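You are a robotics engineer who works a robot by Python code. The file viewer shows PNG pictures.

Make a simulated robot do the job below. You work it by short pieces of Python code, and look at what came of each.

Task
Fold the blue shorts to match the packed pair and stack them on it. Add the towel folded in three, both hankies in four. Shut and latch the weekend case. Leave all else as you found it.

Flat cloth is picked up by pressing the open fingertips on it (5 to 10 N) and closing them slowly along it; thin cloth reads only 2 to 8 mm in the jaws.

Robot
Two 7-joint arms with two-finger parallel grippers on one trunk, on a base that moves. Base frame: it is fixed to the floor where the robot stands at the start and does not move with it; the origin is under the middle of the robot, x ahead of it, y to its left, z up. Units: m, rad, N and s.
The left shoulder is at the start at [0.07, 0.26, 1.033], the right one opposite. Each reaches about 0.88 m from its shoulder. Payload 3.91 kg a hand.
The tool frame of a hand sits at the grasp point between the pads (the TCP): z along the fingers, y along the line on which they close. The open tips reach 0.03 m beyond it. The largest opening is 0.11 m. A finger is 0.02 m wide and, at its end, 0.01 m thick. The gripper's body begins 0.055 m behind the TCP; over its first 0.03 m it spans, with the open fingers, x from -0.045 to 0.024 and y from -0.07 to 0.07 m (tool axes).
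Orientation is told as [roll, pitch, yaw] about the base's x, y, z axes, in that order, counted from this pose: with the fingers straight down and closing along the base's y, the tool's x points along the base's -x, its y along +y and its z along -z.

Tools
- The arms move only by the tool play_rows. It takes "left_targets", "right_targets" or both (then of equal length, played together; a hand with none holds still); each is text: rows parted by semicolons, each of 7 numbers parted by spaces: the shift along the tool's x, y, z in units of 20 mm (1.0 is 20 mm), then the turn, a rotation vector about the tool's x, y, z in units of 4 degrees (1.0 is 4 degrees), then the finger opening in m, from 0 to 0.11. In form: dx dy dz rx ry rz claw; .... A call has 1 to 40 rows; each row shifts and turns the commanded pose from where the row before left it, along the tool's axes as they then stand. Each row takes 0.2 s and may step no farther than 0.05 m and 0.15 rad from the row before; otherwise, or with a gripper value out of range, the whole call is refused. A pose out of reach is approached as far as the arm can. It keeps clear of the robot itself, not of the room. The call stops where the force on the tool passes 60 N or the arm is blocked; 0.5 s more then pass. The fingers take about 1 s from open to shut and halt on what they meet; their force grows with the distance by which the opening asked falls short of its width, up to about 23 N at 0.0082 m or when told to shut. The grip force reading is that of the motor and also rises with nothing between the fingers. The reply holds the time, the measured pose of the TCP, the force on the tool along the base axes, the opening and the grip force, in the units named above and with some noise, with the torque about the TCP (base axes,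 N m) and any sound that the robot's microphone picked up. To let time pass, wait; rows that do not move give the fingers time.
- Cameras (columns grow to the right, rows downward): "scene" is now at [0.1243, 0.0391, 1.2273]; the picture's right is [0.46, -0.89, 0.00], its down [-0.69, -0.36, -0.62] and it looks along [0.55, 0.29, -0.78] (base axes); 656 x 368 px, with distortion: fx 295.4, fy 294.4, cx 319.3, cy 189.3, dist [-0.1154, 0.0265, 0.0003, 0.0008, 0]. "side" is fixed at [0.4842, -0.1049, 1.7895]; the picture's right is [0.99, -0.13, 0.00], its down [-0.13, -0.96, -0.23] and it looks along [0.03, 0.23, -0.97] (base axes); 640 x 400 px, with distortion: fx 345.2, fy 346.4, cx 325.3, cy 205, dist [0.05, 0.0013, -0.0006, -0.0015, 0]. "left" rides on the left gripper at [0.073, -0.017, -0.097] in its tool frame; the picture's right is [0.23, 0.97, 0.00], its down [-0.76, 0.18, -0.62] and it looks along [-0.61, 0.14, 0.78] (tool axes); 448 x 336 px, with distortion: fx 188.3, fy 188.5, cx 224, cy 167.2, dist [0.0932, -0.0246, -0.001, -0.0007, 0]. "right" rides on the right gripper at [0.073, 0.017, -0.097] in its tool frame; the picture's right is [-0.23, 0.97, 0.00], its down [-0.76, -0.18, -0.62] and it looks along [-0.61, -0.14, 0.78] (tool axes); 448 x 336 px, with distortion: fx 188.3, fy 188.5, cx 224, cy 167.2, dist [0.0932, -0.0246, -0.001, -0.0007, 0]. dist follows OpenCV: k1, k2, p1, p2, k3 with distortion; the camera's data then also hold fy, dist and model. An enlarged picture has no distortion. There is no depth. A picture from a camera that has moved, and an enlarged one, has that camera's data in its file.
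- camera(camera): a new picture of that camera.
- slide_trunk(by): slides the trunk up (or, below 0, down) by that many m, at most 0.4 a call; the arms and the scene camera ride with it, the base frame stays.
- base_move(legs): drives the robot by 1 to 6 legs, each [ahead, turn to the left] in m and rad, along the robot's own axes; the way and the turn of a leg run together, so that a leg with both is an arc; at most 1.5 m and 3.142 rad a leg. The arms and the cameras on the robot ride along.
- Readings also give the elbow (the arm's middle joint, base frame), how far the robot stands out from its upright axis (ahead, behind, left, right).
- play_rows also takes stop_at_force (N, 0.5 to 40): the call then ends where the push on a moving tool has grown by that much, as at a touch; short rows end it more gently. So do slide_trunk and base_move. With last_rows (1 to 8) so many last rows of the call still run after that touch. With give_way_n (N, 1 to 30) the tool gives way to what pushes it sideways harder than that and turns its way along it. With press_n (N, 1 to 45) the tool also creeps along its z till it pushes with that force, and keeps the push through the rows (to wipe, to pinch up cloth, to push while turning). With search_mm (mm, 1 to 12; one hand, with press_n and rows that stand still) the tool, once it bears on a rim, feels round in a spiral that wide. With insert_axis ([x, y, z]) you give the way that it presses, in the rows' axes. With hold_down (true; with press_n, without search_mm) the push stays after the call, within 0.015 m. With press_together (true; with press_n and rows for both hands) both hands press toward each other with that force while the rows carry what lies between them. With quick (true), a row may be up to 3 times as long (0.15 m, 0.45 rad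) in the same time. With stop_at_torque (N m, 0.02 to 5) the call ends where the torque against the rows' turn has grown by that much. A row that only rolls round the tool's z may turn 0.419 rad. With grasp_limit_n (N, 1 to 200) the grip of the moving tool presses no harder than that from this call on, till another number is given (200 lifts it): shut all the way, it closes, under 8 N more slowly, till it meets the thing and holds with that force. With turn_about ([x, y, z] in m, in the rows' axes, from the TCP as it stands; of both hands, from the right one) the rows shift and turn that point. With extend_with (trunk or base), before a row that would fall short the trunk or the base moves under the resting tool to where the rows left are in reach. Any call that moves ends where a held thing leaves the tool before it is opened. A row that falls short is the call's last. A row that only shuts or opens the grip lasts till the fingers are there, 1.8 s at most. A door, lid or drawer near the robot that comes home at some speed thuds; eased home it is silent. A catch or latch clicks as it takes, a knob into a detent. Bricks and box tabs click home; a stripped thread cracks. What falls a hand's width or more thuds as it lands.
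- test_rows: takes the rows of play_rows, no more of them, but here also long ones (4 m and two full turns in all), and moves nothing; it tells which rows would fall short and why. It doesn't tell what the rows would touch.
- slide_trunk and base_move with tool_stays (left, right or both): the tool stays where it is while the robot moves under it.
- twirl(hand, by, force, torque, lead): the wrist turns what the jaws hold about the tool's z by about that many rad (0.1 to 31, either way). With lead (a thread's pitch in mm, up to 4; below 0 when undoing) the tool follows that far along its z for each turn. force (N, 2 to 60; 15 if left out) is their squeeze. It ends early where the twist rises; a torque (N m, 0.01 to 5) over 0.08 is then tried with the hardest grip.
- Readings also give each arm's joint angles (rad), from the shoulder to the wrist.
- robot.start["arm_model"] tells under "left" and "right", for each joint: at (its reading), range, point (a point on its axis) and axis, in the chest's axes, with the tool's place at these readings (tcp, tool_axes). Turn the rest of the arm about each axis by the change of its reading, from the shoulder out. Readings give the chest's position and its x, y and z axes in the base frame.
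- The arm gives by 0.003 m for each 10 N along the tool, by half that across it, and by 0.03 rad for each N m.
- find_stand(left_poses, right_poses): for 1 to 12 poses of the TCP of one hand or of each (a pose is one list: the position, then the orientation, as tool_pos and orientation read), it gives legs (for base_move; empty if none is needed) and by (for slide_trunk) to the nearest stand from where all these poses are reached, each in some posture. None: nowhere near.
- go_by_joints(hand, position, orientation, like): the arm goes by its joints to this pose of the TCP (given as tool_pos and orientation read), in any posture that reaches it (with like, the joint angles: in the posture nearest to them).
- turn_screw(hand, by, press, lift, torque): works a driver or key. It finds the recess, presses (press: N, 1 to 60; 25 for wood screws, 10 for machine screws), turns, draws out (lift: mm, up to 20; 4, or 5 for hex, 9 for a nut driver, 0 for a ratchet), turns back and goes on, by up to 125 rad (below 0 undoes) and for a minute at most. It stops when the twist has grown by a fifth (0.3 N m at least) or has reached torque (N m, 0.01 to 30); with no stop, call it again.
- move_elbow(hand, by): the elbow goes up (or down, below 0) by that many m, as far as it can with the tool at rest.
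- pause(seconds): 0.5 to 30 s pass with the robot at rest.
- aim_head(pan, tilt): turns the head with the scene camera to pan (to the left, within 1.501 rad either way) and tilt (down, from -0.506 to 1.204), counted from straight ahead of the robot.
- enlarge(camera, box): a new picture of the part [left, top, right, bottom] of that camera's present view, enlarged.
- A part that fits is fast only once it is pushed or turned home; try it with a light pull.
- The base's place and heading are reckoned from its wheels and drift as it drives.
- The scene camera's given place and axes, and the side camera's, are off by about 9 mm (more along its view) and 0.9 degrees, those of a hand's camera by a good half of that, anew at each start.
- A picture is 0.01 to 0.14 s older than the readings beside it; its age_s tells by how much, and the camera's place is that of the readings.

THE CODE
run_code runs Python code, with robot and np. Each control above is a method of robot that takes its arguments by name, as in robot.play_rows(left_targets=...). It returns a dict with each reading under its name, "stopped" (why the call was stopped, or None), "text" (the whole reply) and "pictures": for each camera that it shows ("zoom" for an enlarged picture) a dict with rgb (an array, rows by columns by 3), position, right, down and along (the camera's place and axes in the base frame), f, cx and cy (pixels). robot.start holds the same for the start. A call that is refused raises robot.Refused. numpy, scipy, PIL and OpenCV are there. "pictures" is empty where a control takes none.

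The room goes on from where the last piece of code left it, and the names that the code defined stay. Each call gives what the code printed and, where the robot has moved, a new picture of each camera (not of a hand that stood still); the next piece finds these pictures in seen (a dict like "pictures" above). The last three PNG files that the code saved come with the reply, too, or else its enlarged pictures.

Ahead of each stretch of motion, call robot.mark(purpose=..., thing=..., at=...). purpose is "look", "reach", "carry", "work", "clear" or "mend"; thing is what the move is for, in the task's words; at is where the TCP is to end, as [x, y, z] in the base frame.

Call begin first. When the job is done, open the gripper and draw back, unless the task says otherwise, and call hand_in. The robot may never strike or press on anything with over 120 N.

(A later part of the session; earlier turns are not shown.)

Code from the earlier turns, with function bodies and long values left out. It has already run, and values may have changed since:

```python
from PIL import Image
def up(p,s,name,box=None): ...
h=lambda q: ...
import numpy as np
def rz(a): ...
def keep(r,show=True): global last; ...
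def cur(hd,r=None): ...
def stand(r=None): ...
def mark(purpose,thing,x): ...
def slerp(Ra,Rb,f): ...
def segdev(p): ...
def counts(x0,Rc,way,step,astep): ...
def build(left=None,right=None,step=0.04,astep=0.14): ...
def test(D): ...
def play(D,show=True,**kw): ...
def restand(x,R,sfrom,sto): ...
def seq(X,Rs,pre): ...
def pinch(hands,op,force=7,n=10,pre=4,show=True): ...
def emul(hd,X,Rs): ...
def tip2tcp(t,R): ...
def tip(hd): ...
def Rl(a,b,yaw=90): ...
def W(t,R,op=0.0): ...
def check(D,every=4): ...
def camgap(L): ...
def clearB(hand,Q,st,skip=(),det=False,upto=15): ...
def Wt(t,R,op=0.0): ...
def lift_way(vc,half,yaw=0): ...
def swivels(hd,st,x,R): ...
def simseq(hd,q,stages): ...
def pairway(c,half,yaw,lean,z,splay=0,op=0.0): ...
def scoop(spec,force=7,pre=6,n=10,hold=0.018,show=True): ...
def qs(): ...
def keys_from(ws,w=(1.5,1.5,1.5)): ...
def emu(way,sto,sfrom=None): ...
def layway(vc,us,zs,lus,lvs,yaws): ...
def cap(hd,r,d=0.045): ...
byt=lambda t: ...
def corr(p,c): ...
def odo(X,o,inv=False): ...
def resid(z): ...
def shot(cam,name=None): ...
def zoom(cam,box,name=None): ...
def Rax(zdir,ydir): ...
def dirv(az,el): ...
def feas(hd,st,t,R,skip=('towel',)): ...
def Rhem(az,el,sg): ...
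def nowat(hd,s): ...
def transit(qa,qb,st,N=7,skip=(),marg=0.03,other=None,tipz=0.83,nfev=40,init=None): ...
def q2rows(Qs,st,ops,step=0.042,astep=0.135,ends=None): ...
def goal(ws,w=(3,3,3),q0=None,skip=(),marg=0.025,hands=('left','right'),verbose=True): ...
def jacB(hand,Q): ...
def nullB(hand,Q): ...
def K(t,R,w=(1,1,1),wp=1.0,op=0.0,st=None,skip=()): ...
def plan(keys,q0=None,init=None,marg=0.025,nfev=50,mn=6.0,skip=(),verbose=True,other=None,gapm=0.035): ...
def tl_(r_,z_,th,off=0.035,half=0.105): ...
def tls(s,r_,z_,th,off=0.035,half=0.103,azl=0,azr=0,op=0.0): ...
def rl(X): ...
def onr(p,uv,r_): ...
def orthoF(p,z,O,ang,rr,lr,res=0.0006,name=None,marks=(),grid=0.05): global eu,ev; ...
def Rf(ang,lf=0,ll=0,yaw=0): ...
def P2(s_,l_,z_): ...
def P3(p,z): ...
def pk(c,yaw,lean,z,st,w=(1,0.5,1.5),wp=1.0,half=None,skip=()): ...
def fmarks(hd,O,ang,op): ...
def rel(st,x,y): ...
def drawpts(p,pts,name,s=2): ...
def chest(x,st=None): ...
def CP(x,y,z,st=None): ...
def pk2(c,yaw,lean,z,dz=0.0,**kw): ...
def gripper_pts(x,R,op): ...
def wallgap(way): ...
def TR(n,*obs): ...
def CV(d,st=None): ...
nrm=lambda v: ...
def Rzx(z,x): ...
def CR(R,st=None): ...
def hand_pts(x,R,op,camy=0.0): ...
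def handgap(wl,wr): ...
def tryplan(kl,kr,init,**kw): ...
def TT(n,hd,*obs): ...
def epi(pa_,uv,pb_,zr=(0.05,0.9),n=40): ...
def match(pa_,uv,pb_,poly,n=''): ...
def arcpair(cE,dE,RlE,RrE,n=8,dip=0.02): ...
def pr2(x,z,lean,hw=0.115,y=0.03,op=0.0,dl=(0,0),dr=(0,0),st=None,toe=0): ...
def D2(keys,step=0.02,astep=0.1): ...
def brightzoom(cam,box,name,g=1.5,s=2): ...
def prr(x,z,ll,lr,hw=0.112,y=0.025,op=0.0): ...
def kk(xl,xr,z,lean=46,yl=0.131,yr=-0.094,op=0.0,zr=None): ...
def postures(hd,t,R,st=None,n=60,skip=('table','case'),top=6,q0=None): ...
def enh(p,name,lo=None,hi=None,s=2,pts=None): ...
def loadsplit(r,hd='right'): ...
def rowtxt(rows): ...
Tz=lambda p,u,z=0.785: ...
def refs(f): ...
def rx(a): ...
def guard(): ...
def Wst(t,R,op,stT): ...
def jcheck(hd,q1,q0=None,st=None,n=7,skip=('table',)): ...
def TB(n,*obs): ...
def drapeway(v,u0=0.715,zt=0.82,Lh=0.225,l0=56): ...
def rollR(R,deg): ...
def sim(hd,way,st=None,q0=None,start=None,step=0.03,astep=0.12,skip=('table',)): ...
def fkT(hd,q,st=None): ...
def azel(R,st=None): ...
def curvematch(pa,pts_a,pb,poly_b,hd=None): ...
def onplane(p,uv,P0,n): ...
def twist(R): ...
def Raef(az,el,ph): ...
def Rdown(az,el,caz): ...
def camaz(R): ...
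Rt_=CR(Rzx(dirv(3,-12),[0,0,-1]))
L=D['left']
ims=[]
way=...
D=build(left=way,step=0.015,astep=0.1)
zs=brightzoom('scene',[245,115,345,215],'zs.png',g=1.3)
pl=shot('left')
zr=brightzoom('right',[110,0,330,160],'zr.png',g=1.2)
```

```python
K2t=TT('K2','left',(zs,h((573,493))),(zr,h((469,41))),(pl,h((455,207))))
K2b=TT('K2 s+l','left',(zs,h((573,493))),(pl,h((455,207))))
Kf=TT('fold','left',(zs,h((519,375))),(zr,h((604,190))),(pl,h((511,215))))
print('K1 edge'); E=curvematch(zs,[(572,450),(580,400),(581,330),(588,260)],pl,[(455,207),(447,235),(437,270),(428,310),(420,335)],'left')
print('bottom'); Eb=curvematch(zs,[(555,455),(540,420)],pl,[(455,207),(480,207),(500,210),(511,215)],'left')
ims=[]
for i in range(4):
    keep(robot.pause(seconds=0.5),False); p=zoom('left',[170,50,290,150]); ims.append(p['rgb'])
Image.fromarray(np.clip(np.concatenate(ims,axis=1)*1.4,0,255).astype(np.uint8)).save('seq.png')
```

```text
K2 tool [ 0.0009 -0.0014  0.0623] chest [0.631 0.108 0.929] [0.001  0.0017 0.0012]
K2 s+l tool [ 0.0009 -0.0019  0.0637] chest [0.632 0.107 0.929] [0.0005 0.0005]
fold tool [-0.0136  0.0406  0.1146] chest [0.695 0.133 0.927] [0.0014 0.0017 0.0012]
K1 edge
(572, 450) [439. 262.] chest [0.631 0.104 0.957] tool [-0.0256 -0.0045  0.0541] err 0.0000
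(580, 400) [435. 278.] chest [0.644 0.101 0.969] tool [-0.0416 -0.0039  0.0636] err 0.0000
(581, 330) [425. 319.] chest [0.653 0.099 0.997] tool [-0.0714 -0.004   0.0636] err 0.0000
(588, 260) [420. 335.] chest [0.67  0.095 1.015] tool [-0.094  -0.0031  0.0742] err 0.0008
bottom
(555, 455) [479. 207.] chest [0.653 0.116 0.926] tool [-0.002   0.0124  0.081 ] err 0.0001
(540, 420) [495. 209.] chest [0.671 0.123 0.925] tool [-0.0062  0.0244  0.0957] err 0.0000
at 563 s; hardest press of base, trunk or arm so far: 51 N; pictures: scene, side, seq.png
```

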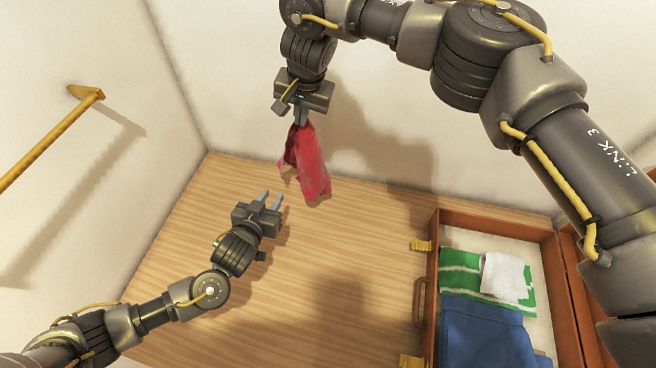

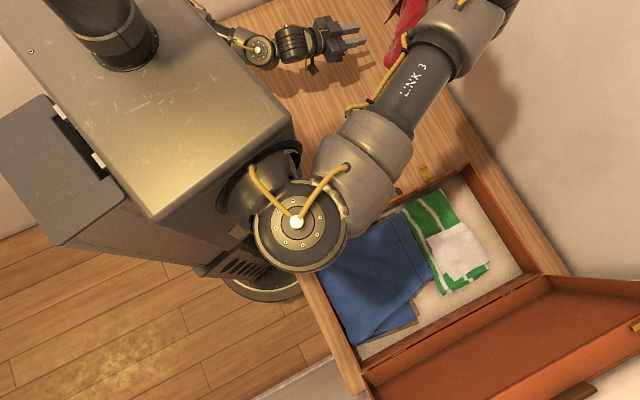

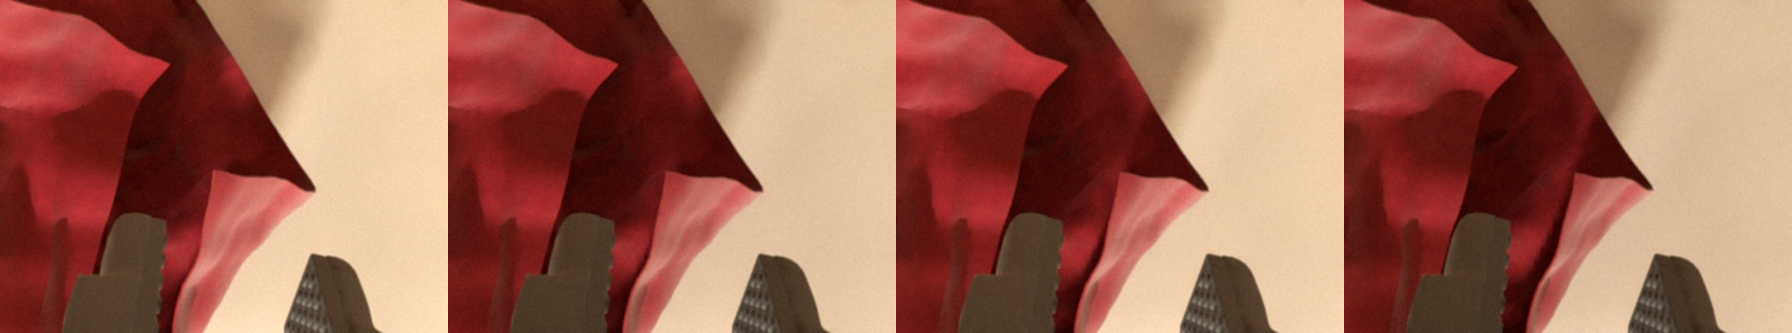

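```python
zs=brightzoom('scene',[245,115,345,215],'zs.png',g=1.3); zl=brightzoom('left',[170,50,290,150],'zl.png',g=1.4); zr=brightzoom('right',[110,0,330,160],'zr.png',g=1.2)
Rg=CR(Rzx(dirv(2,-10),[0,0,-1])); tg=CP(0.655,0.119,0.933)
way=[W(tg-Rg[:,2]*0.04,Rg,0.032),W(tg,Rg,0.032)]
print(sim('left',way,skip=()))
```

```text
(3.696099046331158e-05, {'table': 0.069, 'self': 0.067}, array([ 0.36,  0.15, -1.05,  1.28,  0.88, -0.37,  0.42]), 0.14)
at 563 s; hardest press of base, trunk or arm so far: 51 N; pictures: zs.png, zl.png, zr.png
```

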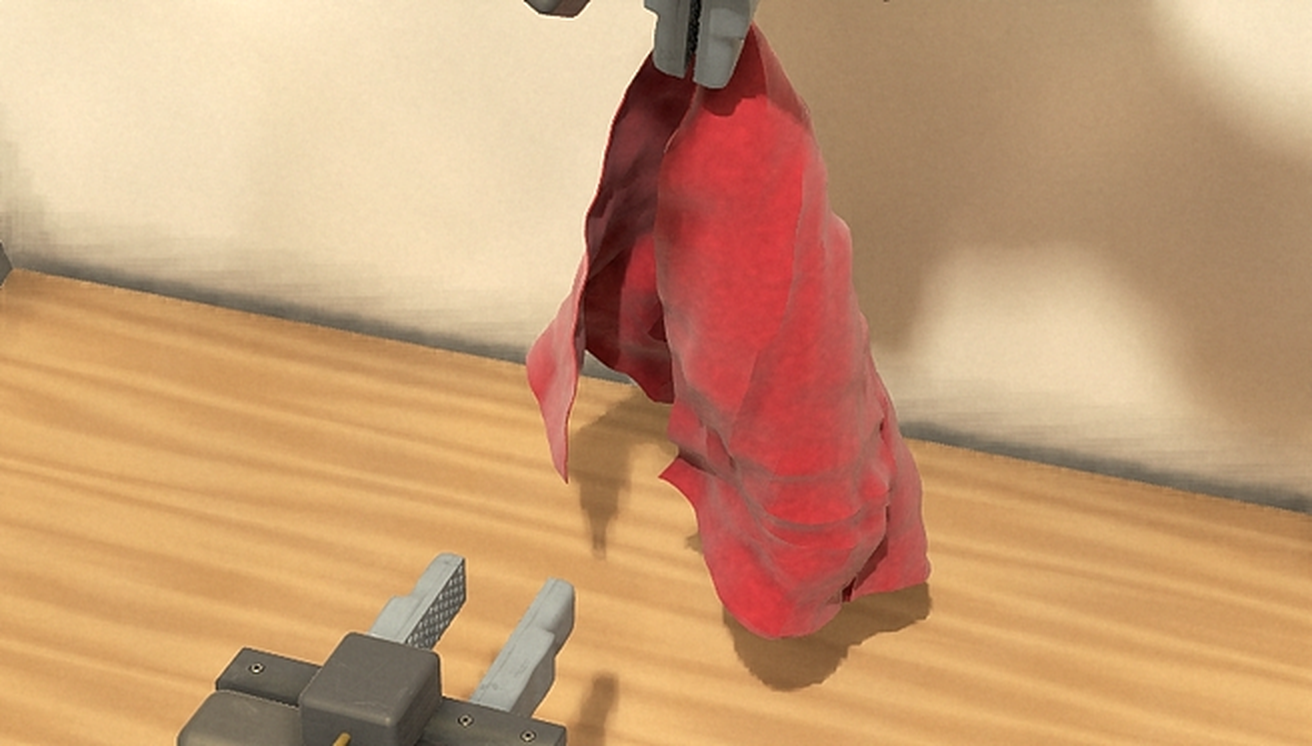

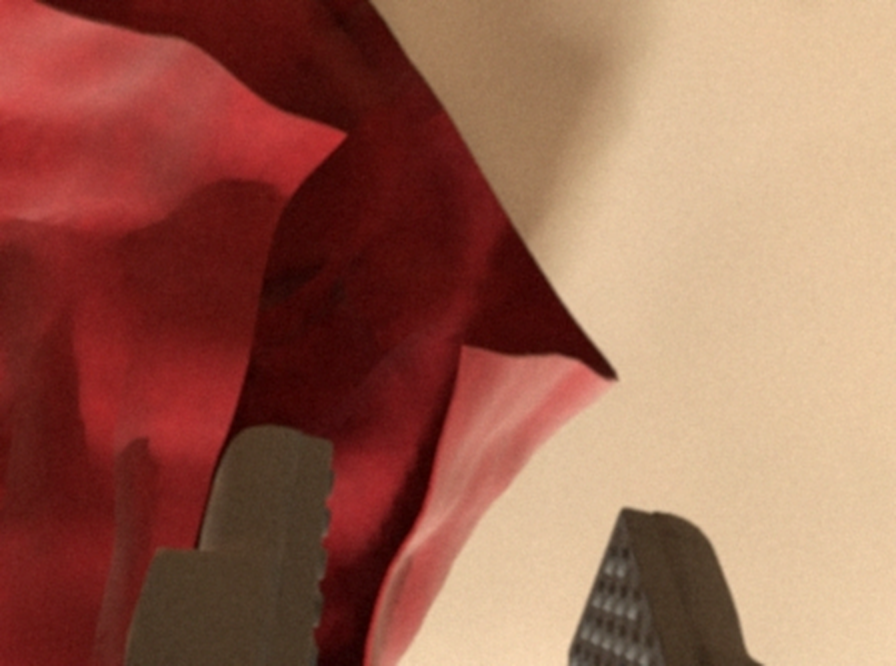

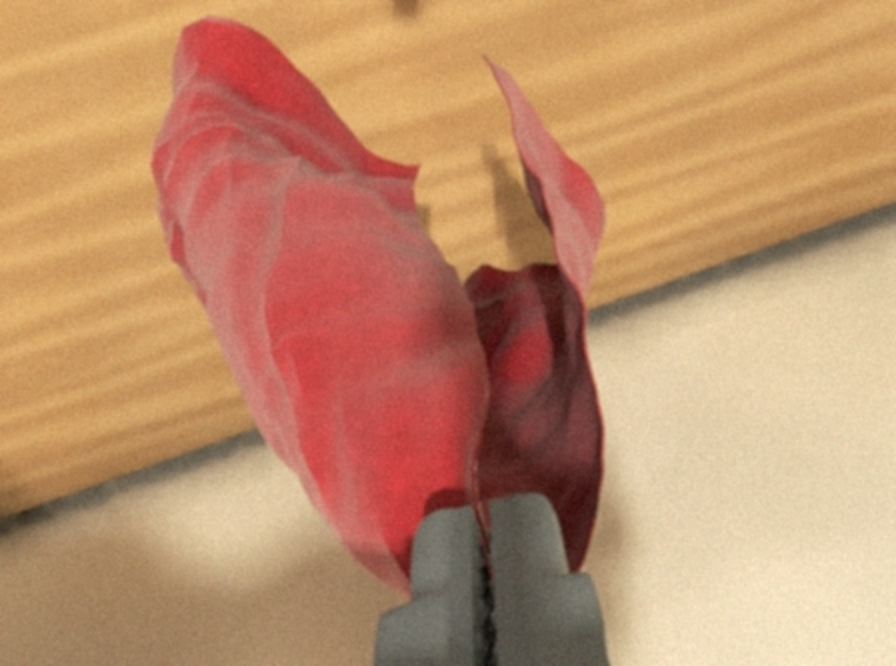

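```python
K2t=TT('K2','left',(zs,h((567,482))),(zr,h((484,55))),(zl,h((463,346))))
c=chest(K2t)
tg=CP(c[0]+0.0205,c[1]+0.002,c[2]+0.0035)
way=[W(tg-Rg[:,2]*0.04,Rg,0.032),W(tg,Rg,0.032)]
D=build(left=way,step=0.018,astep=0.1); D['left'].append((D['left'][-1][0],D['left'][-1][1],0.0)); print(test(D))
mark('reach','red hanky',way[-1][0]); r=play(D)
zl=brightzoom('left',[150,40,310,170],'zl.png',g=1.5); zr=brightzoom('right',[170,0,310,110],'zr.png',g=1.2); zd=brightzoom('side',[350,0,430,60],'zd.png',g=1.4)
```

```text
K2 tool [0.0005 0.0032 0.0674] chest [0.637 0.111 0.928] [0.0012 0.0015 0.0006]
every row is in reach
t 565.1 stopped: None stand [0.302 0.052 0.249 1.382]
  l [0.8834 0.3149 0.9368] lean [80. 58.] yaw16 open 0.0018 grip 23.0 F [-0.4 -0.3 -0.3] q [ 0.37  0.13 -1.05  1.26  0.88 -0.36  0.42] self 0.064
  r [0.9136 0.2549 1.1565] lean [12. 11.] yaw-0 open 0.0018 grip 23.0 F [ 0.7  0.6 -0.3] q [ 1.66 -0.14 -1.63  0.92 -1.33 -0.04  2.92] wallB 0.114
   > left joints allow a turn about the tool's z of: [4.538, -2.269]
   > hardest press of base, trunk or arm so far: 51 N
at 565 s; hardest press of base, trunk or arm so far: 51 N; pictures: scene, left, side, zl.png, zr.png, zd.png
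```

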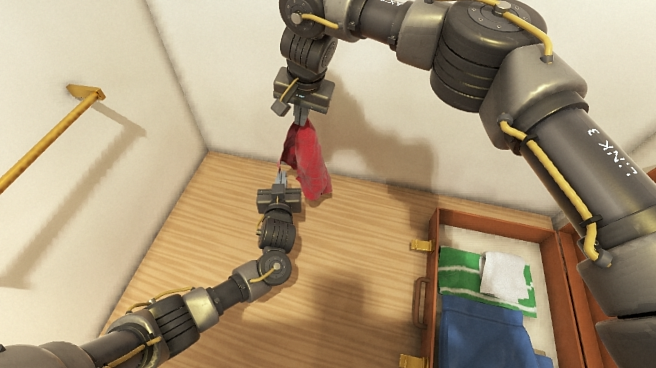

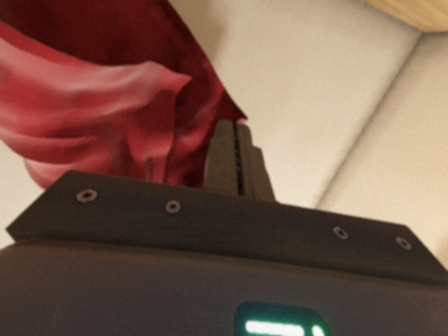

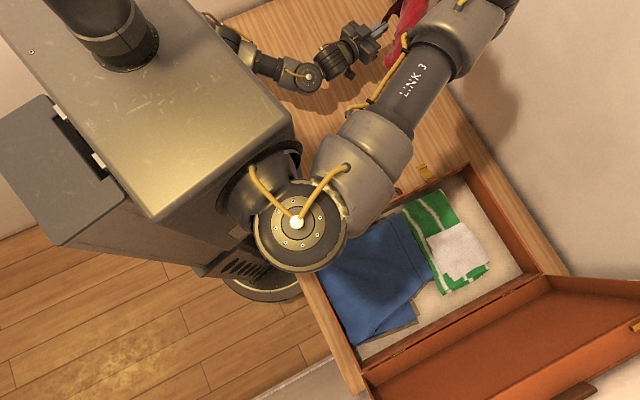

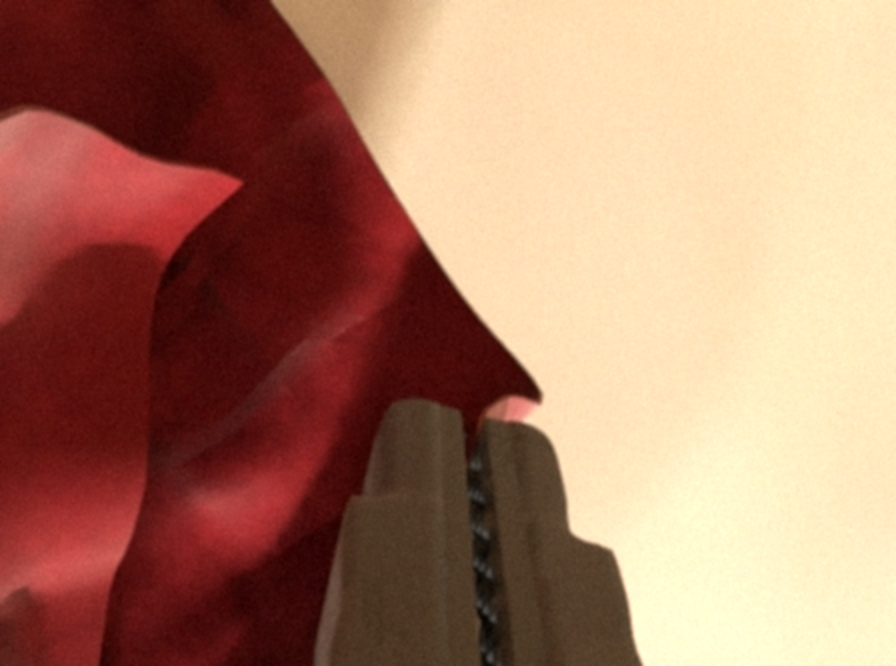

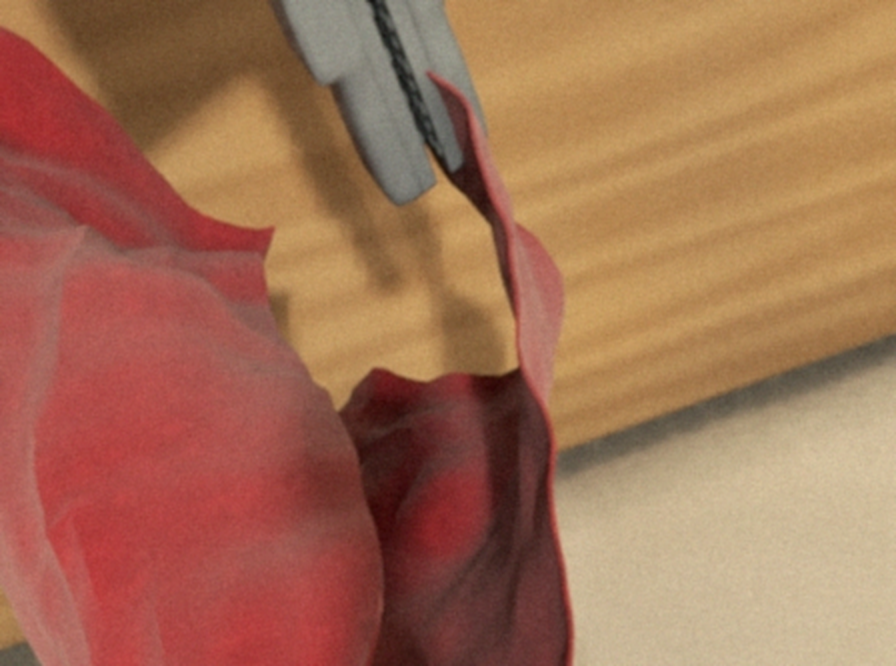

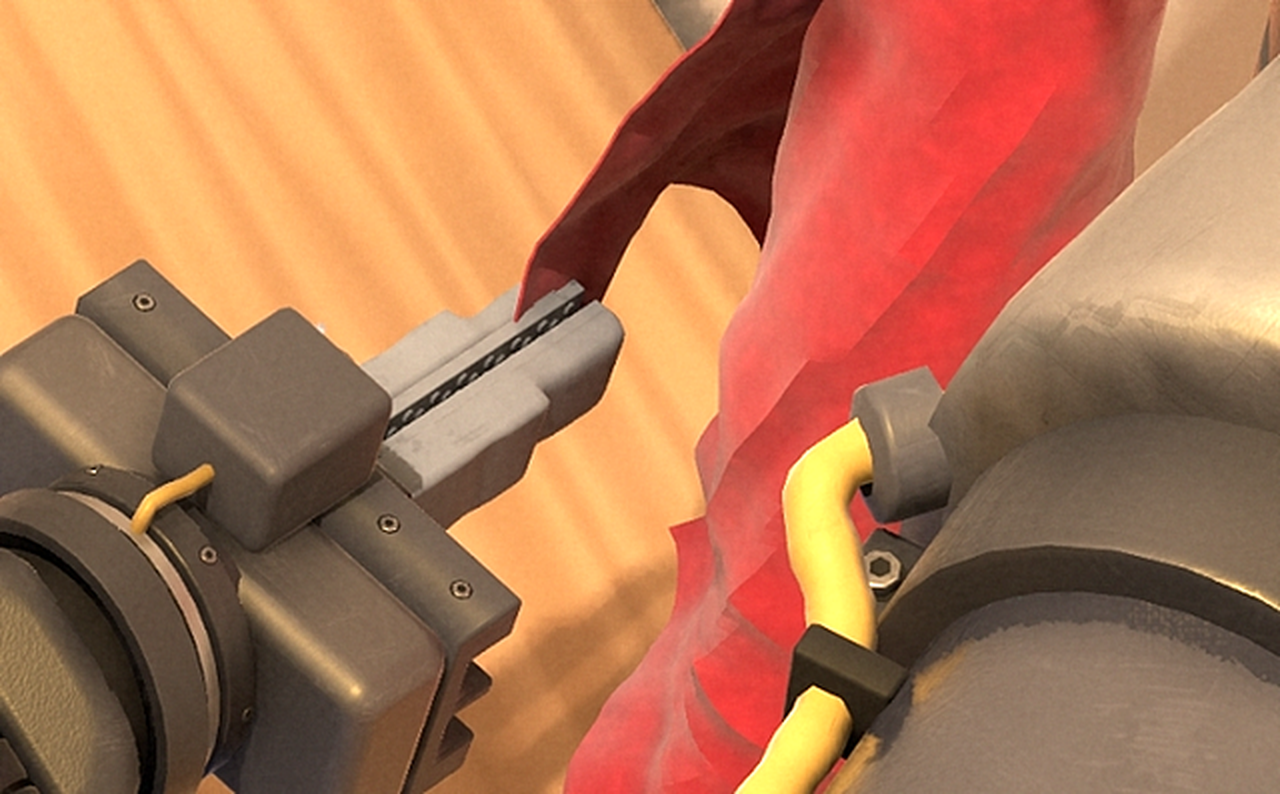

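```python
import linecache
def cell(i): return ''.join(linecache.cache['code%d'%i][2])
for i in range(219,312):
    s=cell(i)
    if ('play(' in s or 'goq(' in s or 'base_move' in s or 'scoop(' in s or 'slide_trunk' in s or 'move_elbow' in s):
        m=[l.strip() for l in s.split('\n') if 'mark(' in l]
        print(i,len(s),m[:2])
```

```text
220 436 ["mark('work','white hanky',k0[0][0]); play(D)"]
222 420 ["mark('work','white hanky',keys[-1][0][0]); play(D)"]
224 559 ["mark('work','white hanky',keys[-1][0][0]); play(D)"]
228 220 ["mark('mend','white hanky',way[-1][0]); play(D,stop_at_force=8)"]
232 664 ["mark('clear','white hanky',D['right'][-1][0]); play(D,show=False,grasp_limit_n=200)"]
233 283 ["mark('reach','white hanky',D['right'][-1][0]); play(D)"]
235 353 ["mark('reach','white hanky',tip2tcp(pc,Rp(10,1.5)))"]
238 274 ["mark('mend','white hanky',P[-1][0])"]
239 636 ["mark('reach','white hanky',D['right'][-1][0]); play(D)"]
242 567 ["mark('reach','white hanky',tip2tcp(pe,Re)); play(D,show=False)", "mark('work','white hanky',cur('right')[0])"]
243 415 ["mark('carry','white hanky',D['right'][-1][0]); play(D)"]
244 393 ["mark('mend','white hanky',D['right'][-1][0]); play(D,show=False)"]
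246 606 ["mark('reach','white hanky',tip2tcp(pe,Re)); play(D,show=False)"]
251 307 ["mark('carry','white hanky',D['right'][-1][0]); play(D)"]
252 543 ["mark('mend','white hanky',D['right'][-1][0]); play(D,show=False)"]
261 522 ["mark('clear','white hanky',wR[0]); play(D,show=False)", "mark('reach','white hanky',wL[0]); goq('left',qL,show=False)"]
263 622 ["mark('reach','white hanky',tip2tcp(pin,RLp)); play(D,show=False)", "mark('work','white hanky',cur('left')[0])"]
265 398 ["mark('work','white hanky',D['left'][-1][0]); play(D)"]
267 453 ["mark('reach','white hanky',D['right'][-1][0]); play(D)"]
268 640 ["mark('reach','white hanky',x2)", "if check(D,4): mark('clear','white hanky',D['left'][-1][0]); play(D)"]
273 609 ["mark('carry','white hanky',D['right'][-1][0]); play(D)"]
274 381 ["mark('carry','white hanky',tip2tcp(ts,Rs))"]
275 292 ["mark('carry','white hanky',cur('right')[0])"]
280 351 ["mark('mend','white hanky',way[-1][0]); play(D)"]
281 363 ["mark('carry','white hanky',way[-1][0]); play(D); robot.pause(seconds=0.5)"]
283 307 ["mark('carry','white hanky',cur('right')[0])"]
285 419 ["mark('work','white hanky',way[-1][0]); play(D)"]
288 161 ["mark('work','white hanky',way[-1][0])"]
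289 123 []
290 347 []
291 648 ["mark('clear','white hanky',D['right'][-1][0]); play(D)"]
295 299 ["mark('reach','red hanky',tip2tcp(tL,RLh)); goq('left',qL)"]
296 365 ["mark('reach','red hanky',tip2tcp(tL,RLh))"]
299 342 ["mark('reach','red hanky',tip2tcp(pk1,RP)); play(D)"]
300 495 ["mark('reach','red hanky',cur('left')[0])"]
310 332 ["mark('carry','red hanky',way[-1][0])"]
at 565 s; hardest press of base, trunk or arm so far: 51 N; pictures: none, as the robot has not moved
```

```python
guard(); a3=stand()[2]
RL=cur('left')[1]; RRm=cur('right')[1]; tL=tip('left'); tR=tip('right')
kf=prr(0.55,1.075,46,50,hw=0.102,y=0.025); RLf,RRf=kf[0][1],kf[1][1]
pl_=[(0.635,0.14,0.975),(0.595,0.14,1.03)]; pr__=[(0.625,0.005,1.125),(0.59,-0.045,1.11)]
keys=[(W(CP(*a_),slerp(RL,RLf,f)),W(CP(*b_),slerp(RRm,RRf,f))) for a_,b_,f in zip(pl_,pr__,(.36,.7))]+[kf]
D=D2(keys,step=0.02,astep=0.1)
prev=None
for (xl,Rl_,_),(xr,Rr_,_) in list(zip(D['left'],D['right']))[::3]+[(D['left'][-1],D['right'][-1])]:
    a_=xl+0.03*Rl_[:,2]; b_=xr+0.03*Rr_[:,2]; e=nrm(b_-a_)
    nr=Rr_[:,1]-e*(e@Rr_[:,1]); nl=-Rl_[:,1]+e*(e@Rl_[:,1])
    print('d %.3f twist %.0f'%(np.linalg.norm(a_-b_),np.degrees(np.arctan2(np.cross(nr,nl)@e,nr@nl))%360),np.linalg.norm(nr).round(2),'gap %.3f'%handgap((xl,Rl_,0),(xr,Rr_,0)))
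ok=check(D,4)
```

```text
restored ['Rp', 'f', 'tw']
d 0.203 twist 191 0.98 gap 0.142
d 0.199 twist 170 0.87 gap 0.135
d 0.200 twist 145 0.71 gap 0.134
d 0.198 twist 105 0.56 gap 0.118
d 0.198 twist 56 0.6 gap 0.089
d 0.200 twist 22 0.79 gap 0.077
d 0.200 twist 3 0.96 gap 0.089
d 0.204 twist 356 1.0 gap 0.114
21 every row is in reach
l 0 [0.88  0.318 0.943] e0.000 [ 0.38  0.17 -1.07  1.32  0.87 -0.41  0.35] elb [0.44 0.4  1.04] self 0.072 cam 0.099
l 4 [0.866 0.33  0.967] e0.000 [ 0.42  0.32 -1.12  1.55  0.79 -0.62  0.13] elb [0.44 0.45 1.05] cam 0.087 self 0.105
l 8 [0.851 0.339 0.995] e0.000 [ 0.48  0.44 -1.16  1.74  0.68 -0.85 -0.07] elb [0.44 0.5  1.07] cam 0.072 self 0.132
l 12 [0.83  0.333 1.029] e0.000 [ 0.56  0.51 -1.19  1.93  0.56 -1.13 -0.26] elb [0.45 0.52 1.1 ] cam 0.052 rail 0.109
l 16 [0.808 0.322 1.063] e0.000 [ 0.56  0.49 -1.04  2.07  0.24 -1.41 -0.39] elb [0.46 0.52 1.1 ] cam 0.032 rail 0.110
l 20 [0.783 0.305 1.096] e0.000 [ 0.54  0.37 -0.9   2.17  0.11 -1.72 -0.73] elb [0.47 0.48 1.08] cam 0.017 self 0.126
r 0 [0.911 0.249 1.156] e0.000 [ 1.67 -0.13 -1.65  0.97 -1.34 -0.06  2.88] elb [ 0.77 -0.01  1.42] wallB 0.117 cam 0.117
r 4 [0.902 0.226 1.154] e0.000 [ 1.71 -0.1  -1.73  1.17 -1.36 -0.14  2.73] elb [ 0.78 -0.02  1.43] cam 0.119 wallB 0.124
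r 8 [0.89  0.201 1.15 ] e0.000 [ 1.74 -0.07 -1.81  1.39 -1.37 -0.26  2.6 ] elb [ 0.78 -0.04  1.44] cam 0.122 self 0.132
r 12 [0.874 0.168 1.139] e0.000 [ 1.77 -0.04 -1.91  1.65 -1.39 -0.42  2.48] elb [ 0.78 -0.05  1.45] cam 0.124 self 0.135
r 16 [0.855 0.137 1.12 ] e0.000 [ 1.77 -0.03 -2.03  1.88 -1.42 -0.62  2.39] elb [ 0.79 -0.05  1.44] cam 0.125 self 0.136
r 20 [0.832 0.107 1.094] e0.000 [ 1.77 -0.11 -2.26  2.06 -1.42 -0.86  2.35] elb [ 0.78 -0.03  1.44] cam 0.124 self 0.130
gap 0.073
at 565 s; hardest press of base, trunk or arm so far: 51 N; pictures: scene, side
```

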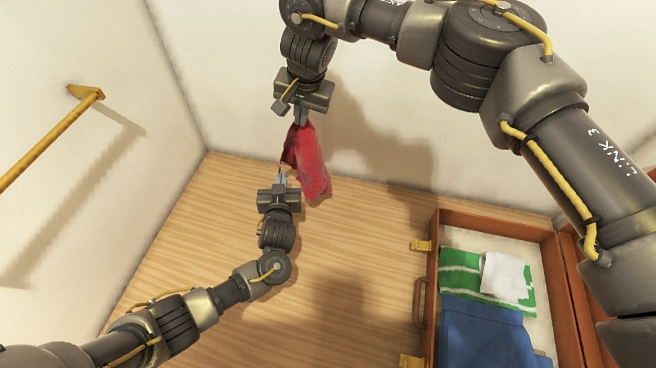

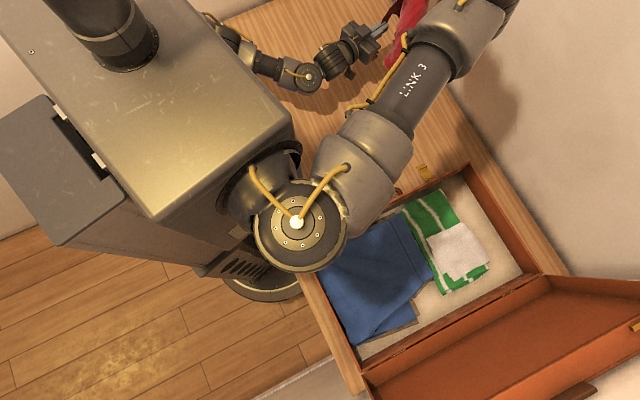

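```python
for x0,z0,ll_,lr_ in [(0.545,1.06,50,46),(0.56,1.06,50,40),(0.545,1.06,52,54)]:
    kf=prr(x0,z0,ll_,lr_,hw=0.104,y=0.025); RLf,RRf=kf[0][1],kf[1][1]
    keys=[(W(CP(*a_),slerp(RL,RLf,f_)),W(CP(*b_),slerp(RRm,RRf,f_))) for a_,b_,f_ in zip([(0.635,0.14,0.97),(0.595,0.14,1.02)],[(0.625,0.005,1.12),(0.59,-0.045,1.10)],(.36,.7))]+[kf]
    rest=[prr(0.535,1.014,48,lr_),prr(0.565,0.994,46,lr_),prr(0.668,0.887,45,45),kk(0.628,0.633,0.872),kk(0.567,0.581,0.803)]
    print(x0,z0,ll_,lr_)
    for i,hd in enumerate(('left','right')):
        print('  ',hd,sim(hd,[k[i] for k in keys]),'\n      ',sim(hd,[k[i] for k in keys+rest]))
```

```text
0.545 1.06 50 46
   left (0.0001584956498465934, {'rail': 0.022, 'cam': 0.017}, array([ 1.1 ,  0.5 , -1.87,  2.16,  0.96, -1.67, -0.69]), 0.21) 
       (0.0001584956498465934, {'rail': 0.022, 'self': 0.043, 'cam': 0.017}, array([ 0.11,  0.04, -0.57,  1.42,  0.45, -0.74, -1.4 ]), 0.39)
   right (7.328053757931595e-06, {}, array([ 1.71, -0.03, -2.18,  2.04, -1.41, -0.84,  2.21]), 0.08) 
       (4.2816638797621175e-05, {}, array([ 1.21, -0.01, -2.52,  1.32, -0.43, -0.95,  1.35]), 0.19)
0.56 1.06 50 40
   left (0.00010982261737410711, {'rail': 0.056, 'cam': 0.023}, array([ 0.92,  0.51, -1.58,  2.12,  0.78, -1.63, -0.77]), 0.1) 
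       (0.00013922922285731942, {'rail': 0.054, 'self': 0.059, 'cam': 0.023}, array([ 0.16,  0.13, -0.72,  1.42,  0.47, -0.78, -1.25]), 0.28)
   right (5.971177726090505e-06, {}, array([ 1.72,  0.07, -2.1 ,  1.97, -1.27, -0.72,  1.94]), 0.08) 
       (2.611139324688311e-05, {}, array([ 1.2 ,  0.01, -2.48,  1.33, -0.41, -0.96,  1.29]), 0.14)
0.545 1.06 52 54
   left (0.00016011262568316168, {'rail': 0.034, 'cam': 0.014}, array([ 1.34,  0.37, -2.29,  2.15,  1.31, -1.68, -0.64]), 0.51) 
       (0.00016011262568316168, {'rail': 0.034, 'self': 0.029, 'cam': 0.014}, array([ 0.07, -0.03, -0.46,  1.42,  0.43, -0.71, -1.52]), 0.52)
   right (7.352290171553428e-05, {}, array([ 1.78, -0.27, -2.45,  2.06, -1.42, -0.91,  2.59]), 0.12) 
       (0.003758056217054901, {}, array([ 1.21, -0.01, -2.52,  1.32, -0.43, -0.95,  1.35]), 0.28)
at 565 s; hardest press of base, trunk or arm so far: 51 N; pictures: none, as the robot has not moved
```

```python
def P2(xl,xr,z,ll=48,lr=48,tl=15,tr=0,hw=0.112,y=0.025,op=0.0,zr=None):
    return (W(CP(xl,y+hw,z),Rf(a3,ll,-tl,-90),op),W(CP(xr,y-hw,z if zr is None else zr),Rf(a3,lr,tr,90),op))
print(azel(P2(.5,.5,1,48,48,15)[0][1]),azel(P2(.5,.5,1,48,48,25)[0][1]),(rz(-a3)@P2(.5,.5,1,48,48,25)[0][1][:,1]).round(2))
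for x0,z0,ll_,lr_,tl_,tr_ in [(0.53,1.055,50,42,15,0),(0.53,1.055,50,42,25,10),(0.52,1.05,55,45,20,15)]:
    kf=P2(x0,x0,z0,ll_,lr_,tl_,tr_,hw=0.104); RLf,RRf=kf[0][1],kf[1][1]
    keys=[(W(CP(*a_),slerp(RL,RLf,f_)),W(CP(*b_),slerp(RRm,RRf,f_))) for a_,b_,f_ in zip([(0.63,0.14,0.97),(0.585,0.14,1.02)],[(0.62,0.005,1.12),(0.58,-0.045,1.10)],(.36,.7))]+[kf]
    rest=[P2(0.53,0.53,1.014,ll_,lr_,tl_,tr_),P2(0.56,0.56,0.994,46,lr_,tl_,tr_),P2(0.66,0.66,0.887,45,45,tl_/2,tr_/2),P2(0.62,0.62,0.872,46,46,5,0),P2(0.56,0.56,0.803,46,46,0,0)]
    print(x0,z0,ll_,lr_,tl_,tr_)
    for i,hd in enumerate(('left','right')):
        print('  ',hd,sim(hd,[k[i] for k in keys]),'\n      ',sim(hd,[k[i] for k in keys+rest]))
```

```text
az -17 el -40 x[ 0.1   0.97 -0.23] az -28 el -36 x[ 0.17  0.91 -0.37] [0.67 0.17 0.72]
0.53 1.055 50 42 15 0
   left (0.0001249262951045199, {'wallL': 0.065, 'rail': 0.051, 'cam': 0.048}, array([ 0.75,  0.55, -0.96,  2.23, -1.28, -1.26,  0.91]), 1.0) 
       (0.0001708703107756275, {'wallL': 0.065, 'rail': 0.051, 'cam': 0.046}, array([ 0.63,  0.42, -1.61,  1.46,  0.36, -1.02, -0.27]), 1.0)
   right (6.391622205288096e-06, {}, array([ 1.7 , -0.  , -2.13,  2.07, -1.4 , -0.78,  2.18]), 0.08) 
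       (2.5304972696139085e-05, {}, array([ 1.19, -0.  , -2.47,  1.38, -0.47, -1.02,  1.34]), 0.16)
0.53 1.055 50 42 25 10
   left (0.00014412389242237904, {'wallL': 0.031, 'rail': 0.008, 'cam': 0.063}, array([ 0.81,  0.79, -1.3 ,  2.23, -0.29, -1.04,  0.3 ]), 0.24) 
       (0.00014412389242237904, {'wallL': 0.031, 'rail': 0.008, 'cam': 0.058}, array([ 0.72,  0.42, -1.73,  1.46,  0.3 , -1.04, -0.11]), 0.24)
   right (2.8495673402370945e-05, {}, array([ 1.66,  0.18, -2.09,  2.13, -1.18, -0.93,  1.93]), 0.1) 
       (4.9244754218765016e-05, {}, array([ 1.15,  0.06, -2.37,  1.38, -0.4 , -1.05,  1.17]), 0.16)
0.52 1.05 55 45 20 15
   left (9.865114050192599e-05, {'wallL': 0.061, 'rail': 0.052, 'cam': 0.05}, array([ 0.62,  0.71, -1.33,  2.26,  0.39, -1.17, -0.44]), 0.08) 
       (9.865114050192599e-05, {'wallL': 0.049, 'rail': 0.027, 'cam': 0.05}, array([ 0.73,  0.42, -1.74,  1.46,  0.29, -1.04, -0.1 ]), 0.41)
   right (0.00016535954489224663, {}, array([ 1.61,  0.25, -2.11,  2.19, -1.07, -1.09,  1.84]), 0.16) 
       (0.00016535954489224663, {}, array([ 1.13,  0.09, -2.34,  1.39, -0.37, -1.06,  1.11]), 0.21)
at 565 s; hardest press of base, trunk or arm so far: 51 N; pictures: none, as the robot has not moved
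```

```python
def trial(y,x0,z0,ll_,lr_,tl_,tr_,show=True):
    kf=P2(x0,x0,z0,ll_,lr_,tl_,tr_,hw=0.104,y=y); RLf,RRf=kf[0][1],kf[1][1]
    mids=[]
    for f_,g in ((.36,.3),(.7,.65)):
        cm=(tL+tR)/2*(1-g)+g*CP(x0,y,z0)
        e0=nrm(tL-tR); e1=CV([0,1,0]); e=nrm(e0*(1-f_)+e1*f_)
        mids.append((W(cm+e*0.1,slerp(RL,RLf,f_)),W(cm-e*0.1,slerp(RRm,RRf,f_))))
    keys=mids+[kf]
    rest=[P2(x0+.01,x0+.01,1.014,ll_,lr_,tl_,tr_,y=y),P2(x0+.04,x0+.04,0.994,46,lr_,tl_,tr_,y=y),P2(x0+.145,x0+.145,0.887,45,45,tl_/2,tr_/2,y=y),P2(x0+.105,x0+.105,0.872,46,46,0,0,y=y),P2(x0+.045,x0+.045,0.803,46,46,0,0,y=y)]
    print(y,x0,z0,ll_,lr_,tl_,tr_)
    for i,hd in enumerate(('left','right')):
        print('  ',hd,sim(hd,[k[i] for k in keys])[1:],'\n      ',sim(hd,[k[i] for k in keys+rest]))
    return keys,rest
for a_ in [(0.07,0.53,1.05,50,44,0,5),(0.10,0.52,1.05,50,44,0,10),(0.10,0.52,1.05,56,44,0,10),(0.10,0.50,1.05,50,42,0,15)]: trial(*a_)
st=stand()
for fx,fy in [(0.64,0.0),(0.62,0.0)]:
    pin_=CP(fx,fy,0.783); print('scoop at',pin_.round(3))
    for lf,ll in [(2,-12),(10,-15)]:
        for stz in (1.383,1.33,1.28):
            print(lf,ll,stz); postures('left',pin_,Rf(a3,lf,ll,-90),np.r_[st[:3],stz],n=12,top=1)
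```

```text
0.07 0.53 1.05 50 44 0 5
   left ({'rail': -0.01, 'cam': 0.021}, array([ 1.26,  0.54, -2.21,  2.24,  1.2 , -1.59, -0.67]), 0.49) 
       (0.00019302142548291152, {'rail': -0.01, 'self': 0.026, 'cam': 0.021}, array([ 0.04, -0.08, -0.19,  1.46,  0.24, -0.69, -1.64]), 0.8)
   right ({}, array([ 1.69, -0.07, -2.14,  2.01, -1.34, -0.84,  2.19]), 0.08) 
       (3.12453136229719e-05, {}, array([ 1.17, -0.12, -2.45,  1.23, -0.55, -0.93,  1.4 ]), 0.16)
0.1 0.52 1.05 50 44 0 10
   left ({'wallL': 0.039, 'rail': -0.033, 'cam': 0.026}, array([ 1.14,  0.71, -2.03,  2.29,  0.96, -1.53, -0.61]), 0.38) 
       (0.00019541564805470156, {'wallL': 0.039, 'rail': -0.033, 'self': 0.033, 'cam': 0.026}, array([ 0.  , -0.05, -0.11,  1.51,  0.15, -0.71, -1.63]), 0.82)
   right ({}, array([ 1.67, -0.1 , -2.12,  2.01, -1.29, -0.89,  2.19]), 0.09) 
       (2.857848583729165e-05, {}, array([ 1.15, -0.19, -2.44,  1.18, -0.63, -0.93,  1.45]), 0.16)
0.1 0.52 1.05 56 44 0 10
   left ({'self': 0.032, 'cam': 0.064}, array([ 0.11, -0.04, -0.5 ,  2.29,  1.42, -1.16, -2.66]), 0.62) 
       (0.00011679737949319697, {'self': 0.022, 'cam': 0.064}, array([-0.  , -0.12, -0.03,  1.51,  0.13, -0.7 , -1.72]), 0.62)
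   right ({}, array([ 1.67, -0.1 , -2.12,  2.01, -1.29, -0.89,  2.19]), 0.09) 
       (2.857848583729165e-05, {}, array([ 1.15, -0.19, -2.44,  1.18, -0.63, -0.93,  1.45]), 0.16)
0.1 0.5 1.05 50 42 0 15
   left ({'self': -0.026, 'cam': 0.055}, array([ 0.07, -0.35, -0.29,  2.3 ,  1.42, -1.08, -2.95]), 1.05) 
       (0.030451963285980793, {'self': -0.026, 'cam': 0.055}, array([-0.04, -0.29,  0.2 ,  1.57,  0.05, -0.69, -1.95]), 1.05)
   right ({}, array([ 1.65, -0.03, -2.09,  2.1 , -1.25, -0.95,  2.16]), 0.1) 
       (4.3484481860995975e-05, {}, array([ 1.12, -0.14, -2.36,  1.25, -0.65, -1.02,  1.4 ]), 0.16)
scoop at [0.923 0.21  0.783]
2 -12 1.383
2 -12 1.33
   [ 0.96 -0.27 -0.15  0.17 -0.32 -1.04 -0.98] wallB 0.068 cam 0.070 self 0.093
2 -12 1.28
   [ 1.26 -0.29 -2.23  0.28 -0.89  0.54  0.87] wallB 0.068 self 0.101 cam 0.118
10 -15 1.383
   [ 0.85 -0.3   0.01  0.18 -0.03 -0.83 -1.35] self 0.079 wallB 0.085 cam 0.091
10 -15 1.33
   [ 1.13 -0.14 -1.73  0.44 -0.84  0.02  0.58] wallB 0.085 self 0.106 cam 0.115
10 -15 1.28
   [ 1.14 -0.02 -1.42  0.69 -1.01 -0.27  0.53] wallB 0.084 cam 0.107 self 0.121
scoop at [0.903 0.205 0.783]
2 -12 1.383
2 -12 1.33
   [ 1.16 -0.31 -2.33  0.24 -0.77  0.55  0.94] wallB 0.087 self 0.092 cam 0.117
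2 -12 1.28
   [ 1.13 -0.17 -1.07  0.31 -1.16 -0.45  0.21] wallB 0.087 cam 0.097 self 0.108
10 -15 1.383
   [ 1.15 -0.21 -2.52  0.53 -0.38  0.33  1.25] self 0.099 wallB 0.104 cam 0.114
10 -15 1.33
   [ 1.27 -0.08 -2.22  0.82 -0.59  0.14  1.11] wallB 0.104 cam 0.116 self 0.122
10 -15 1.28
   [ 1.2   0.04 -1.66  0.91 -0.94 -0.17  0.79] wallB 0.104 cam 0.111 self 0.130
at 565 s; hardest press of base, trunk or arm so far: 51 N; pictures: none, as the robot has not moved
```

```python
def trial2(y,x0,z0,ll_,lr_,tl_,tr_):
    RLf=Raef(-tl_,ll_-90,-90); kf=(W(CP(x0,y+0.104,z0),RLf),P2(x0,x0,z0,46,lr_,0,tr_,hw=0.104,y=y)[1]); RRf=kf[1][1]
    mids=[]
    for f_,g in ((.36,.3),(.7,.65)):
        cm=(tL+tR)/2*(1-g)+g*CP(x0,y,z0)
        e0=nrm(tL-tR); e1=CV([0,1,0]); e=nrm(e0*(1-f_)+e1*f_)
        mids.append((W(cm+e*0.1,slerp(RL,RLf,f_)),W(cm-e*0.1,slerp(RRm,RRf,f_))))
    keys=mids+[kf]
    def k_(x,z,l1,t1,l2,t2): return (W(CP(x,y+0.112,z),Raef(-t1,l1-90,-90)),P2(x,x,z,46,l2,0,t2,y=y)[1])
    rest=[k_(x0+.01,1.014,ll_,tl_,lr_,tr_),k_(x0+.04,0.994,ll_-3,tl_,lr_,tr_),k_(x0+.145,0.887,50,tl_/2,45,tr_/2),k_(x0+.105,0.872,48,0,46,0),k_(x0+.045,0.803,46,0,46,0)]
    print(y,x0,z0,ll_,lr_,tl_,tr_)
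    for i,hd in enumerate(('left','right')):
        print('  ',hd,sim(hd,[k[i] for k in keys])[1:],'\n      ',sim(hd,[k[i] for k in keys+rest]))
    return keys,rest
for a_ in [(0.025,0.53,1.05,70,44,0,0),(0.025,0.53,1.05,68,44,8,0),(0.04,0.52,1.05,72,44,5,5),(0.04,0.52,1.05,66,44,10,5)]: trial2(*a_)
```

```text
0.025 0.53 1.05 70 44 0 0
   left ({}, array([ 0.26,  0.22, -1.12,  2.12,  1.41, -0.8 , -1.98]), 0.28) 
       (6.578460438125955e-05, {}, array([ 0.3 ,  0.27, -0.99,  1.4 ,  0.44, -0.86, -0.92]), 0.28)
   right ({}, array([ 1.7 , -0.04, -2.18,  2.07, -1.42, -0.82,  2.25]), 0.08) 
       (0.0001315484217621565, {}, array([ 1.2 , -0.02, -2.49,  1.33, -0.45, -0.97,  1.35]), 0.17)
0.025 0.53 1.05 68 44 8 0
   left ({}, array([ 0.43,  0.41, -1.34,  2.17,  1.37, -0.95, -1.74]), 0.24) 
       (7.19165319058922e-05, {'cam': 0.063}, array([ 0.48,  0.37, -1.31,  1.41,  0.38, -0.94, -0.56]), 0.24)
   right ({}, array([ 1.7 , -0.04, -2.18,  2.07, -1.42, -0.82,  2.25]), 0.08) 
       (0.0001315484217621565, {}, array([ 1.2 , -0.02, -2.49,  1.33, -0.45, -0.97,  1.35]), 0.17)
0.04 0.52 1.05 72 44 5 5
   left ({}, array([ 0.36,  0.42, -1.33,  2.18,  1.42, -0.81, -1.77]), 0.21) 
       (9.739513015694636e-05, {'cam': 0.063}, array([ 0.45,  0.4 , -1.29,  1.45,  0.4 , -0.93, -0.6 ]), 0.23)
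   right ({}, array([ 1.68, -0.02, -2.15,  2.1 , -1.4 , -0.89,  2.25]), 0.09) 
       (2.9408727879823062e-05, {}, array([ 1.18, -0.03, -2.44,  1.33, -0.49, -1.  ,  1.34]), 0.17)
0.04 0.52 1.05 66 44 10 5
   left ({}, array([ 0.41,  0.49, -1.32,  2.23,  1.3 , -1.  , -1.68]), 0.25) 
       (0.00013458806741169143, {'cam': 0.061}, array([ 0.5 ,  0.42, -1.38,  1.45,  0.38, -0.95, -0.49]), 0.25)
   right ({}, array([ 1.68, -0.02, -2.15,  2.1 , -1.4 , -0.89,  2.25]), 0.09) 
       (2.9408727879823062e-05, {}, array([ 1.18, -0.03, -2.44,  1.33, -0.49, -1.  ,  1.34]), 0.17)
at 565 s; hardest press of base, trunk or arm so far: 51 N; pictures: none, as the robot has not moved
```

```python
keys,rest=trial2(0.03,0.53,1.055,68,44,8,3)
D=D2(keys,step=0.018,astep=0.09)
print([round(float(np.linalg.norm(a_[0]+0.03*a_[1][:,2]-b_[0]-0.03*b_[1][:,2])),3) for a_,b_ in zip(D['left'],D['right'])][::3],min(handgap(a_,b_) for a_,b_ in zip(D['left'],D['right'])))
if check(D,6):
    mark('work','red hanky',keys[-1][0][0]); r=play(D)
    keep(robot.pause(seconds=1.0),False)
    zs=brightzoom('scene',[220,135,400,255],'zs.png',1.2); pl=shot('left'); up(pl,2,'zl.png'); pr=shot('right'); up(pr,2,'zr.png')
```

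```text
0.03 0.53 1.055 68 44 8 3
   left ({}, array([ 0.42,  0.42, -1.33,  2.19,  1.38, -0.96, -1.75]), 0.24) 
       (8.400047211677678e-05, {'cam': 0.063}, array([ 0.48,  0.38, -1.32,  1.41,  0.37, -0.94, -0.54]), 0.24)
   right ({}, array([ 1.69,  0.  , -2.15,  2.09, -1.39, -0.86,  2.21]), 0.08) 
       (2.8645492186547497e-05, {}, array([ 1.19, -0.01, -2.45,  1.32, -0.45, -0.98,  1.3 ]), 0.17)
[0.203, 0.198, 0.199, 0.196, 0.195, 0.2, 0.201, 0.205] 0.10089631252499154
23 every row is in reach
l 0 [0.878 0.317 0.941] e0.000 [ 0.37  0.16 -1.07  1.3   0.89 -0.38  0.35] elb [0.44 0.39 1.04] self 0.070 cam 0.101
l 6 [0.846 0.327 0.966] e0.000 [ 0.39  0.33 -1.2   1.55  0.92 -0.53 -0.06] elb [0.43 0.45 1.05] cam 0.091 self 0.105
l 12 [0.813 0.328 1.002] e0.000 [ 0.43  0.45 -1.3   1.81  0.98 -0.7  -0.53] elb [0.42 0.49 1.06] cam 0.082 self 0.131
l 18 [0.778 0.32  1.04 ] e0.000 [ 0.45  0.49 -1.35  2.04  1.14 -0.87 -1.14] elb [0.42 0.51 1.07] cam 0.083 rail 0.133
l 22 [0.755 0.309 1.066] e0.000 [ 0.42  0.42 -1.32  2.19  1.37 -0.96 -1.75] elb [0.42 0.48 1.06] cam 0.091 self 0.117
r 0 [0.91  0.248 1.154] e0.000 [ 1.66 -0.12 -1.65  0.99 -1.33 -0.06  2.88] elb [ 0.77 -0.02  1.41] cam 0.117 wallB 0.117
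r 6 [0.889 0.206 1.141] e0.000 [ 1.7  -0.04 -1.76  1.35 -1.35 -0.21  2.68] elb [ 0.79 -0.05  1.42] cam 0.121 wallB 0.134
r 12 [0.864 0.165 1.117] e0.000 [ 1.71  0.01 -1.88  1.67 -1.35 -0.41  2.49] elb [ 0.79 -0.07  1.43] cam 0.124 self 0.142
r 18 [0.835 0.128 1.093] e0.000 [ 1.71  0.02 -2.03  1.94 -1.36 -0.67  2.31] elb [ 0.8  -0.07  1.42] cam 0.124 self 0.143
r 22 [0.815 0.104 1.077] e0.000 [ 1.69  0.   -2.14  2.09 -1.39 -0.86  2.21] elb [ 0.79 -0.07  1.41] cam 0.121 self 0.142
gap 0.111
t 570.5 stopped: None stand [0.302 0.052 0.249 1.382]
  l [0.7553 0.3095 1.0671] lean [68. 15.] yaw-83 open 0.0018 grip 23.2 F [-0.2 -0.3 -0.3] q [ 0.32  0.38 -1.16  2.2   1.24 -0.95 -1.78] cam 0.097
  r [0.8142 0.1033 1.0774] lean [42. 17.] yaw103 open 0.0018 grip 23.1 F [ 0.9  0.7 -0.1] q [ 1.75 -0.04 -2.23  2.1  -1.3  -0.84  2.22] cam 0.122
   > left joints allow a turn about the tool's z of: [1.222, -4.887]
   > right joints allow a turn about the tool's z of: [0.698, -5.236]
   > hardest press of base, trunk or arm so far: 51 N
at 572 s; hardest press of base, trunk or arm so far: 51 N; pictures: scene, right, left, side, zs.png, zl.png, zr.png
```

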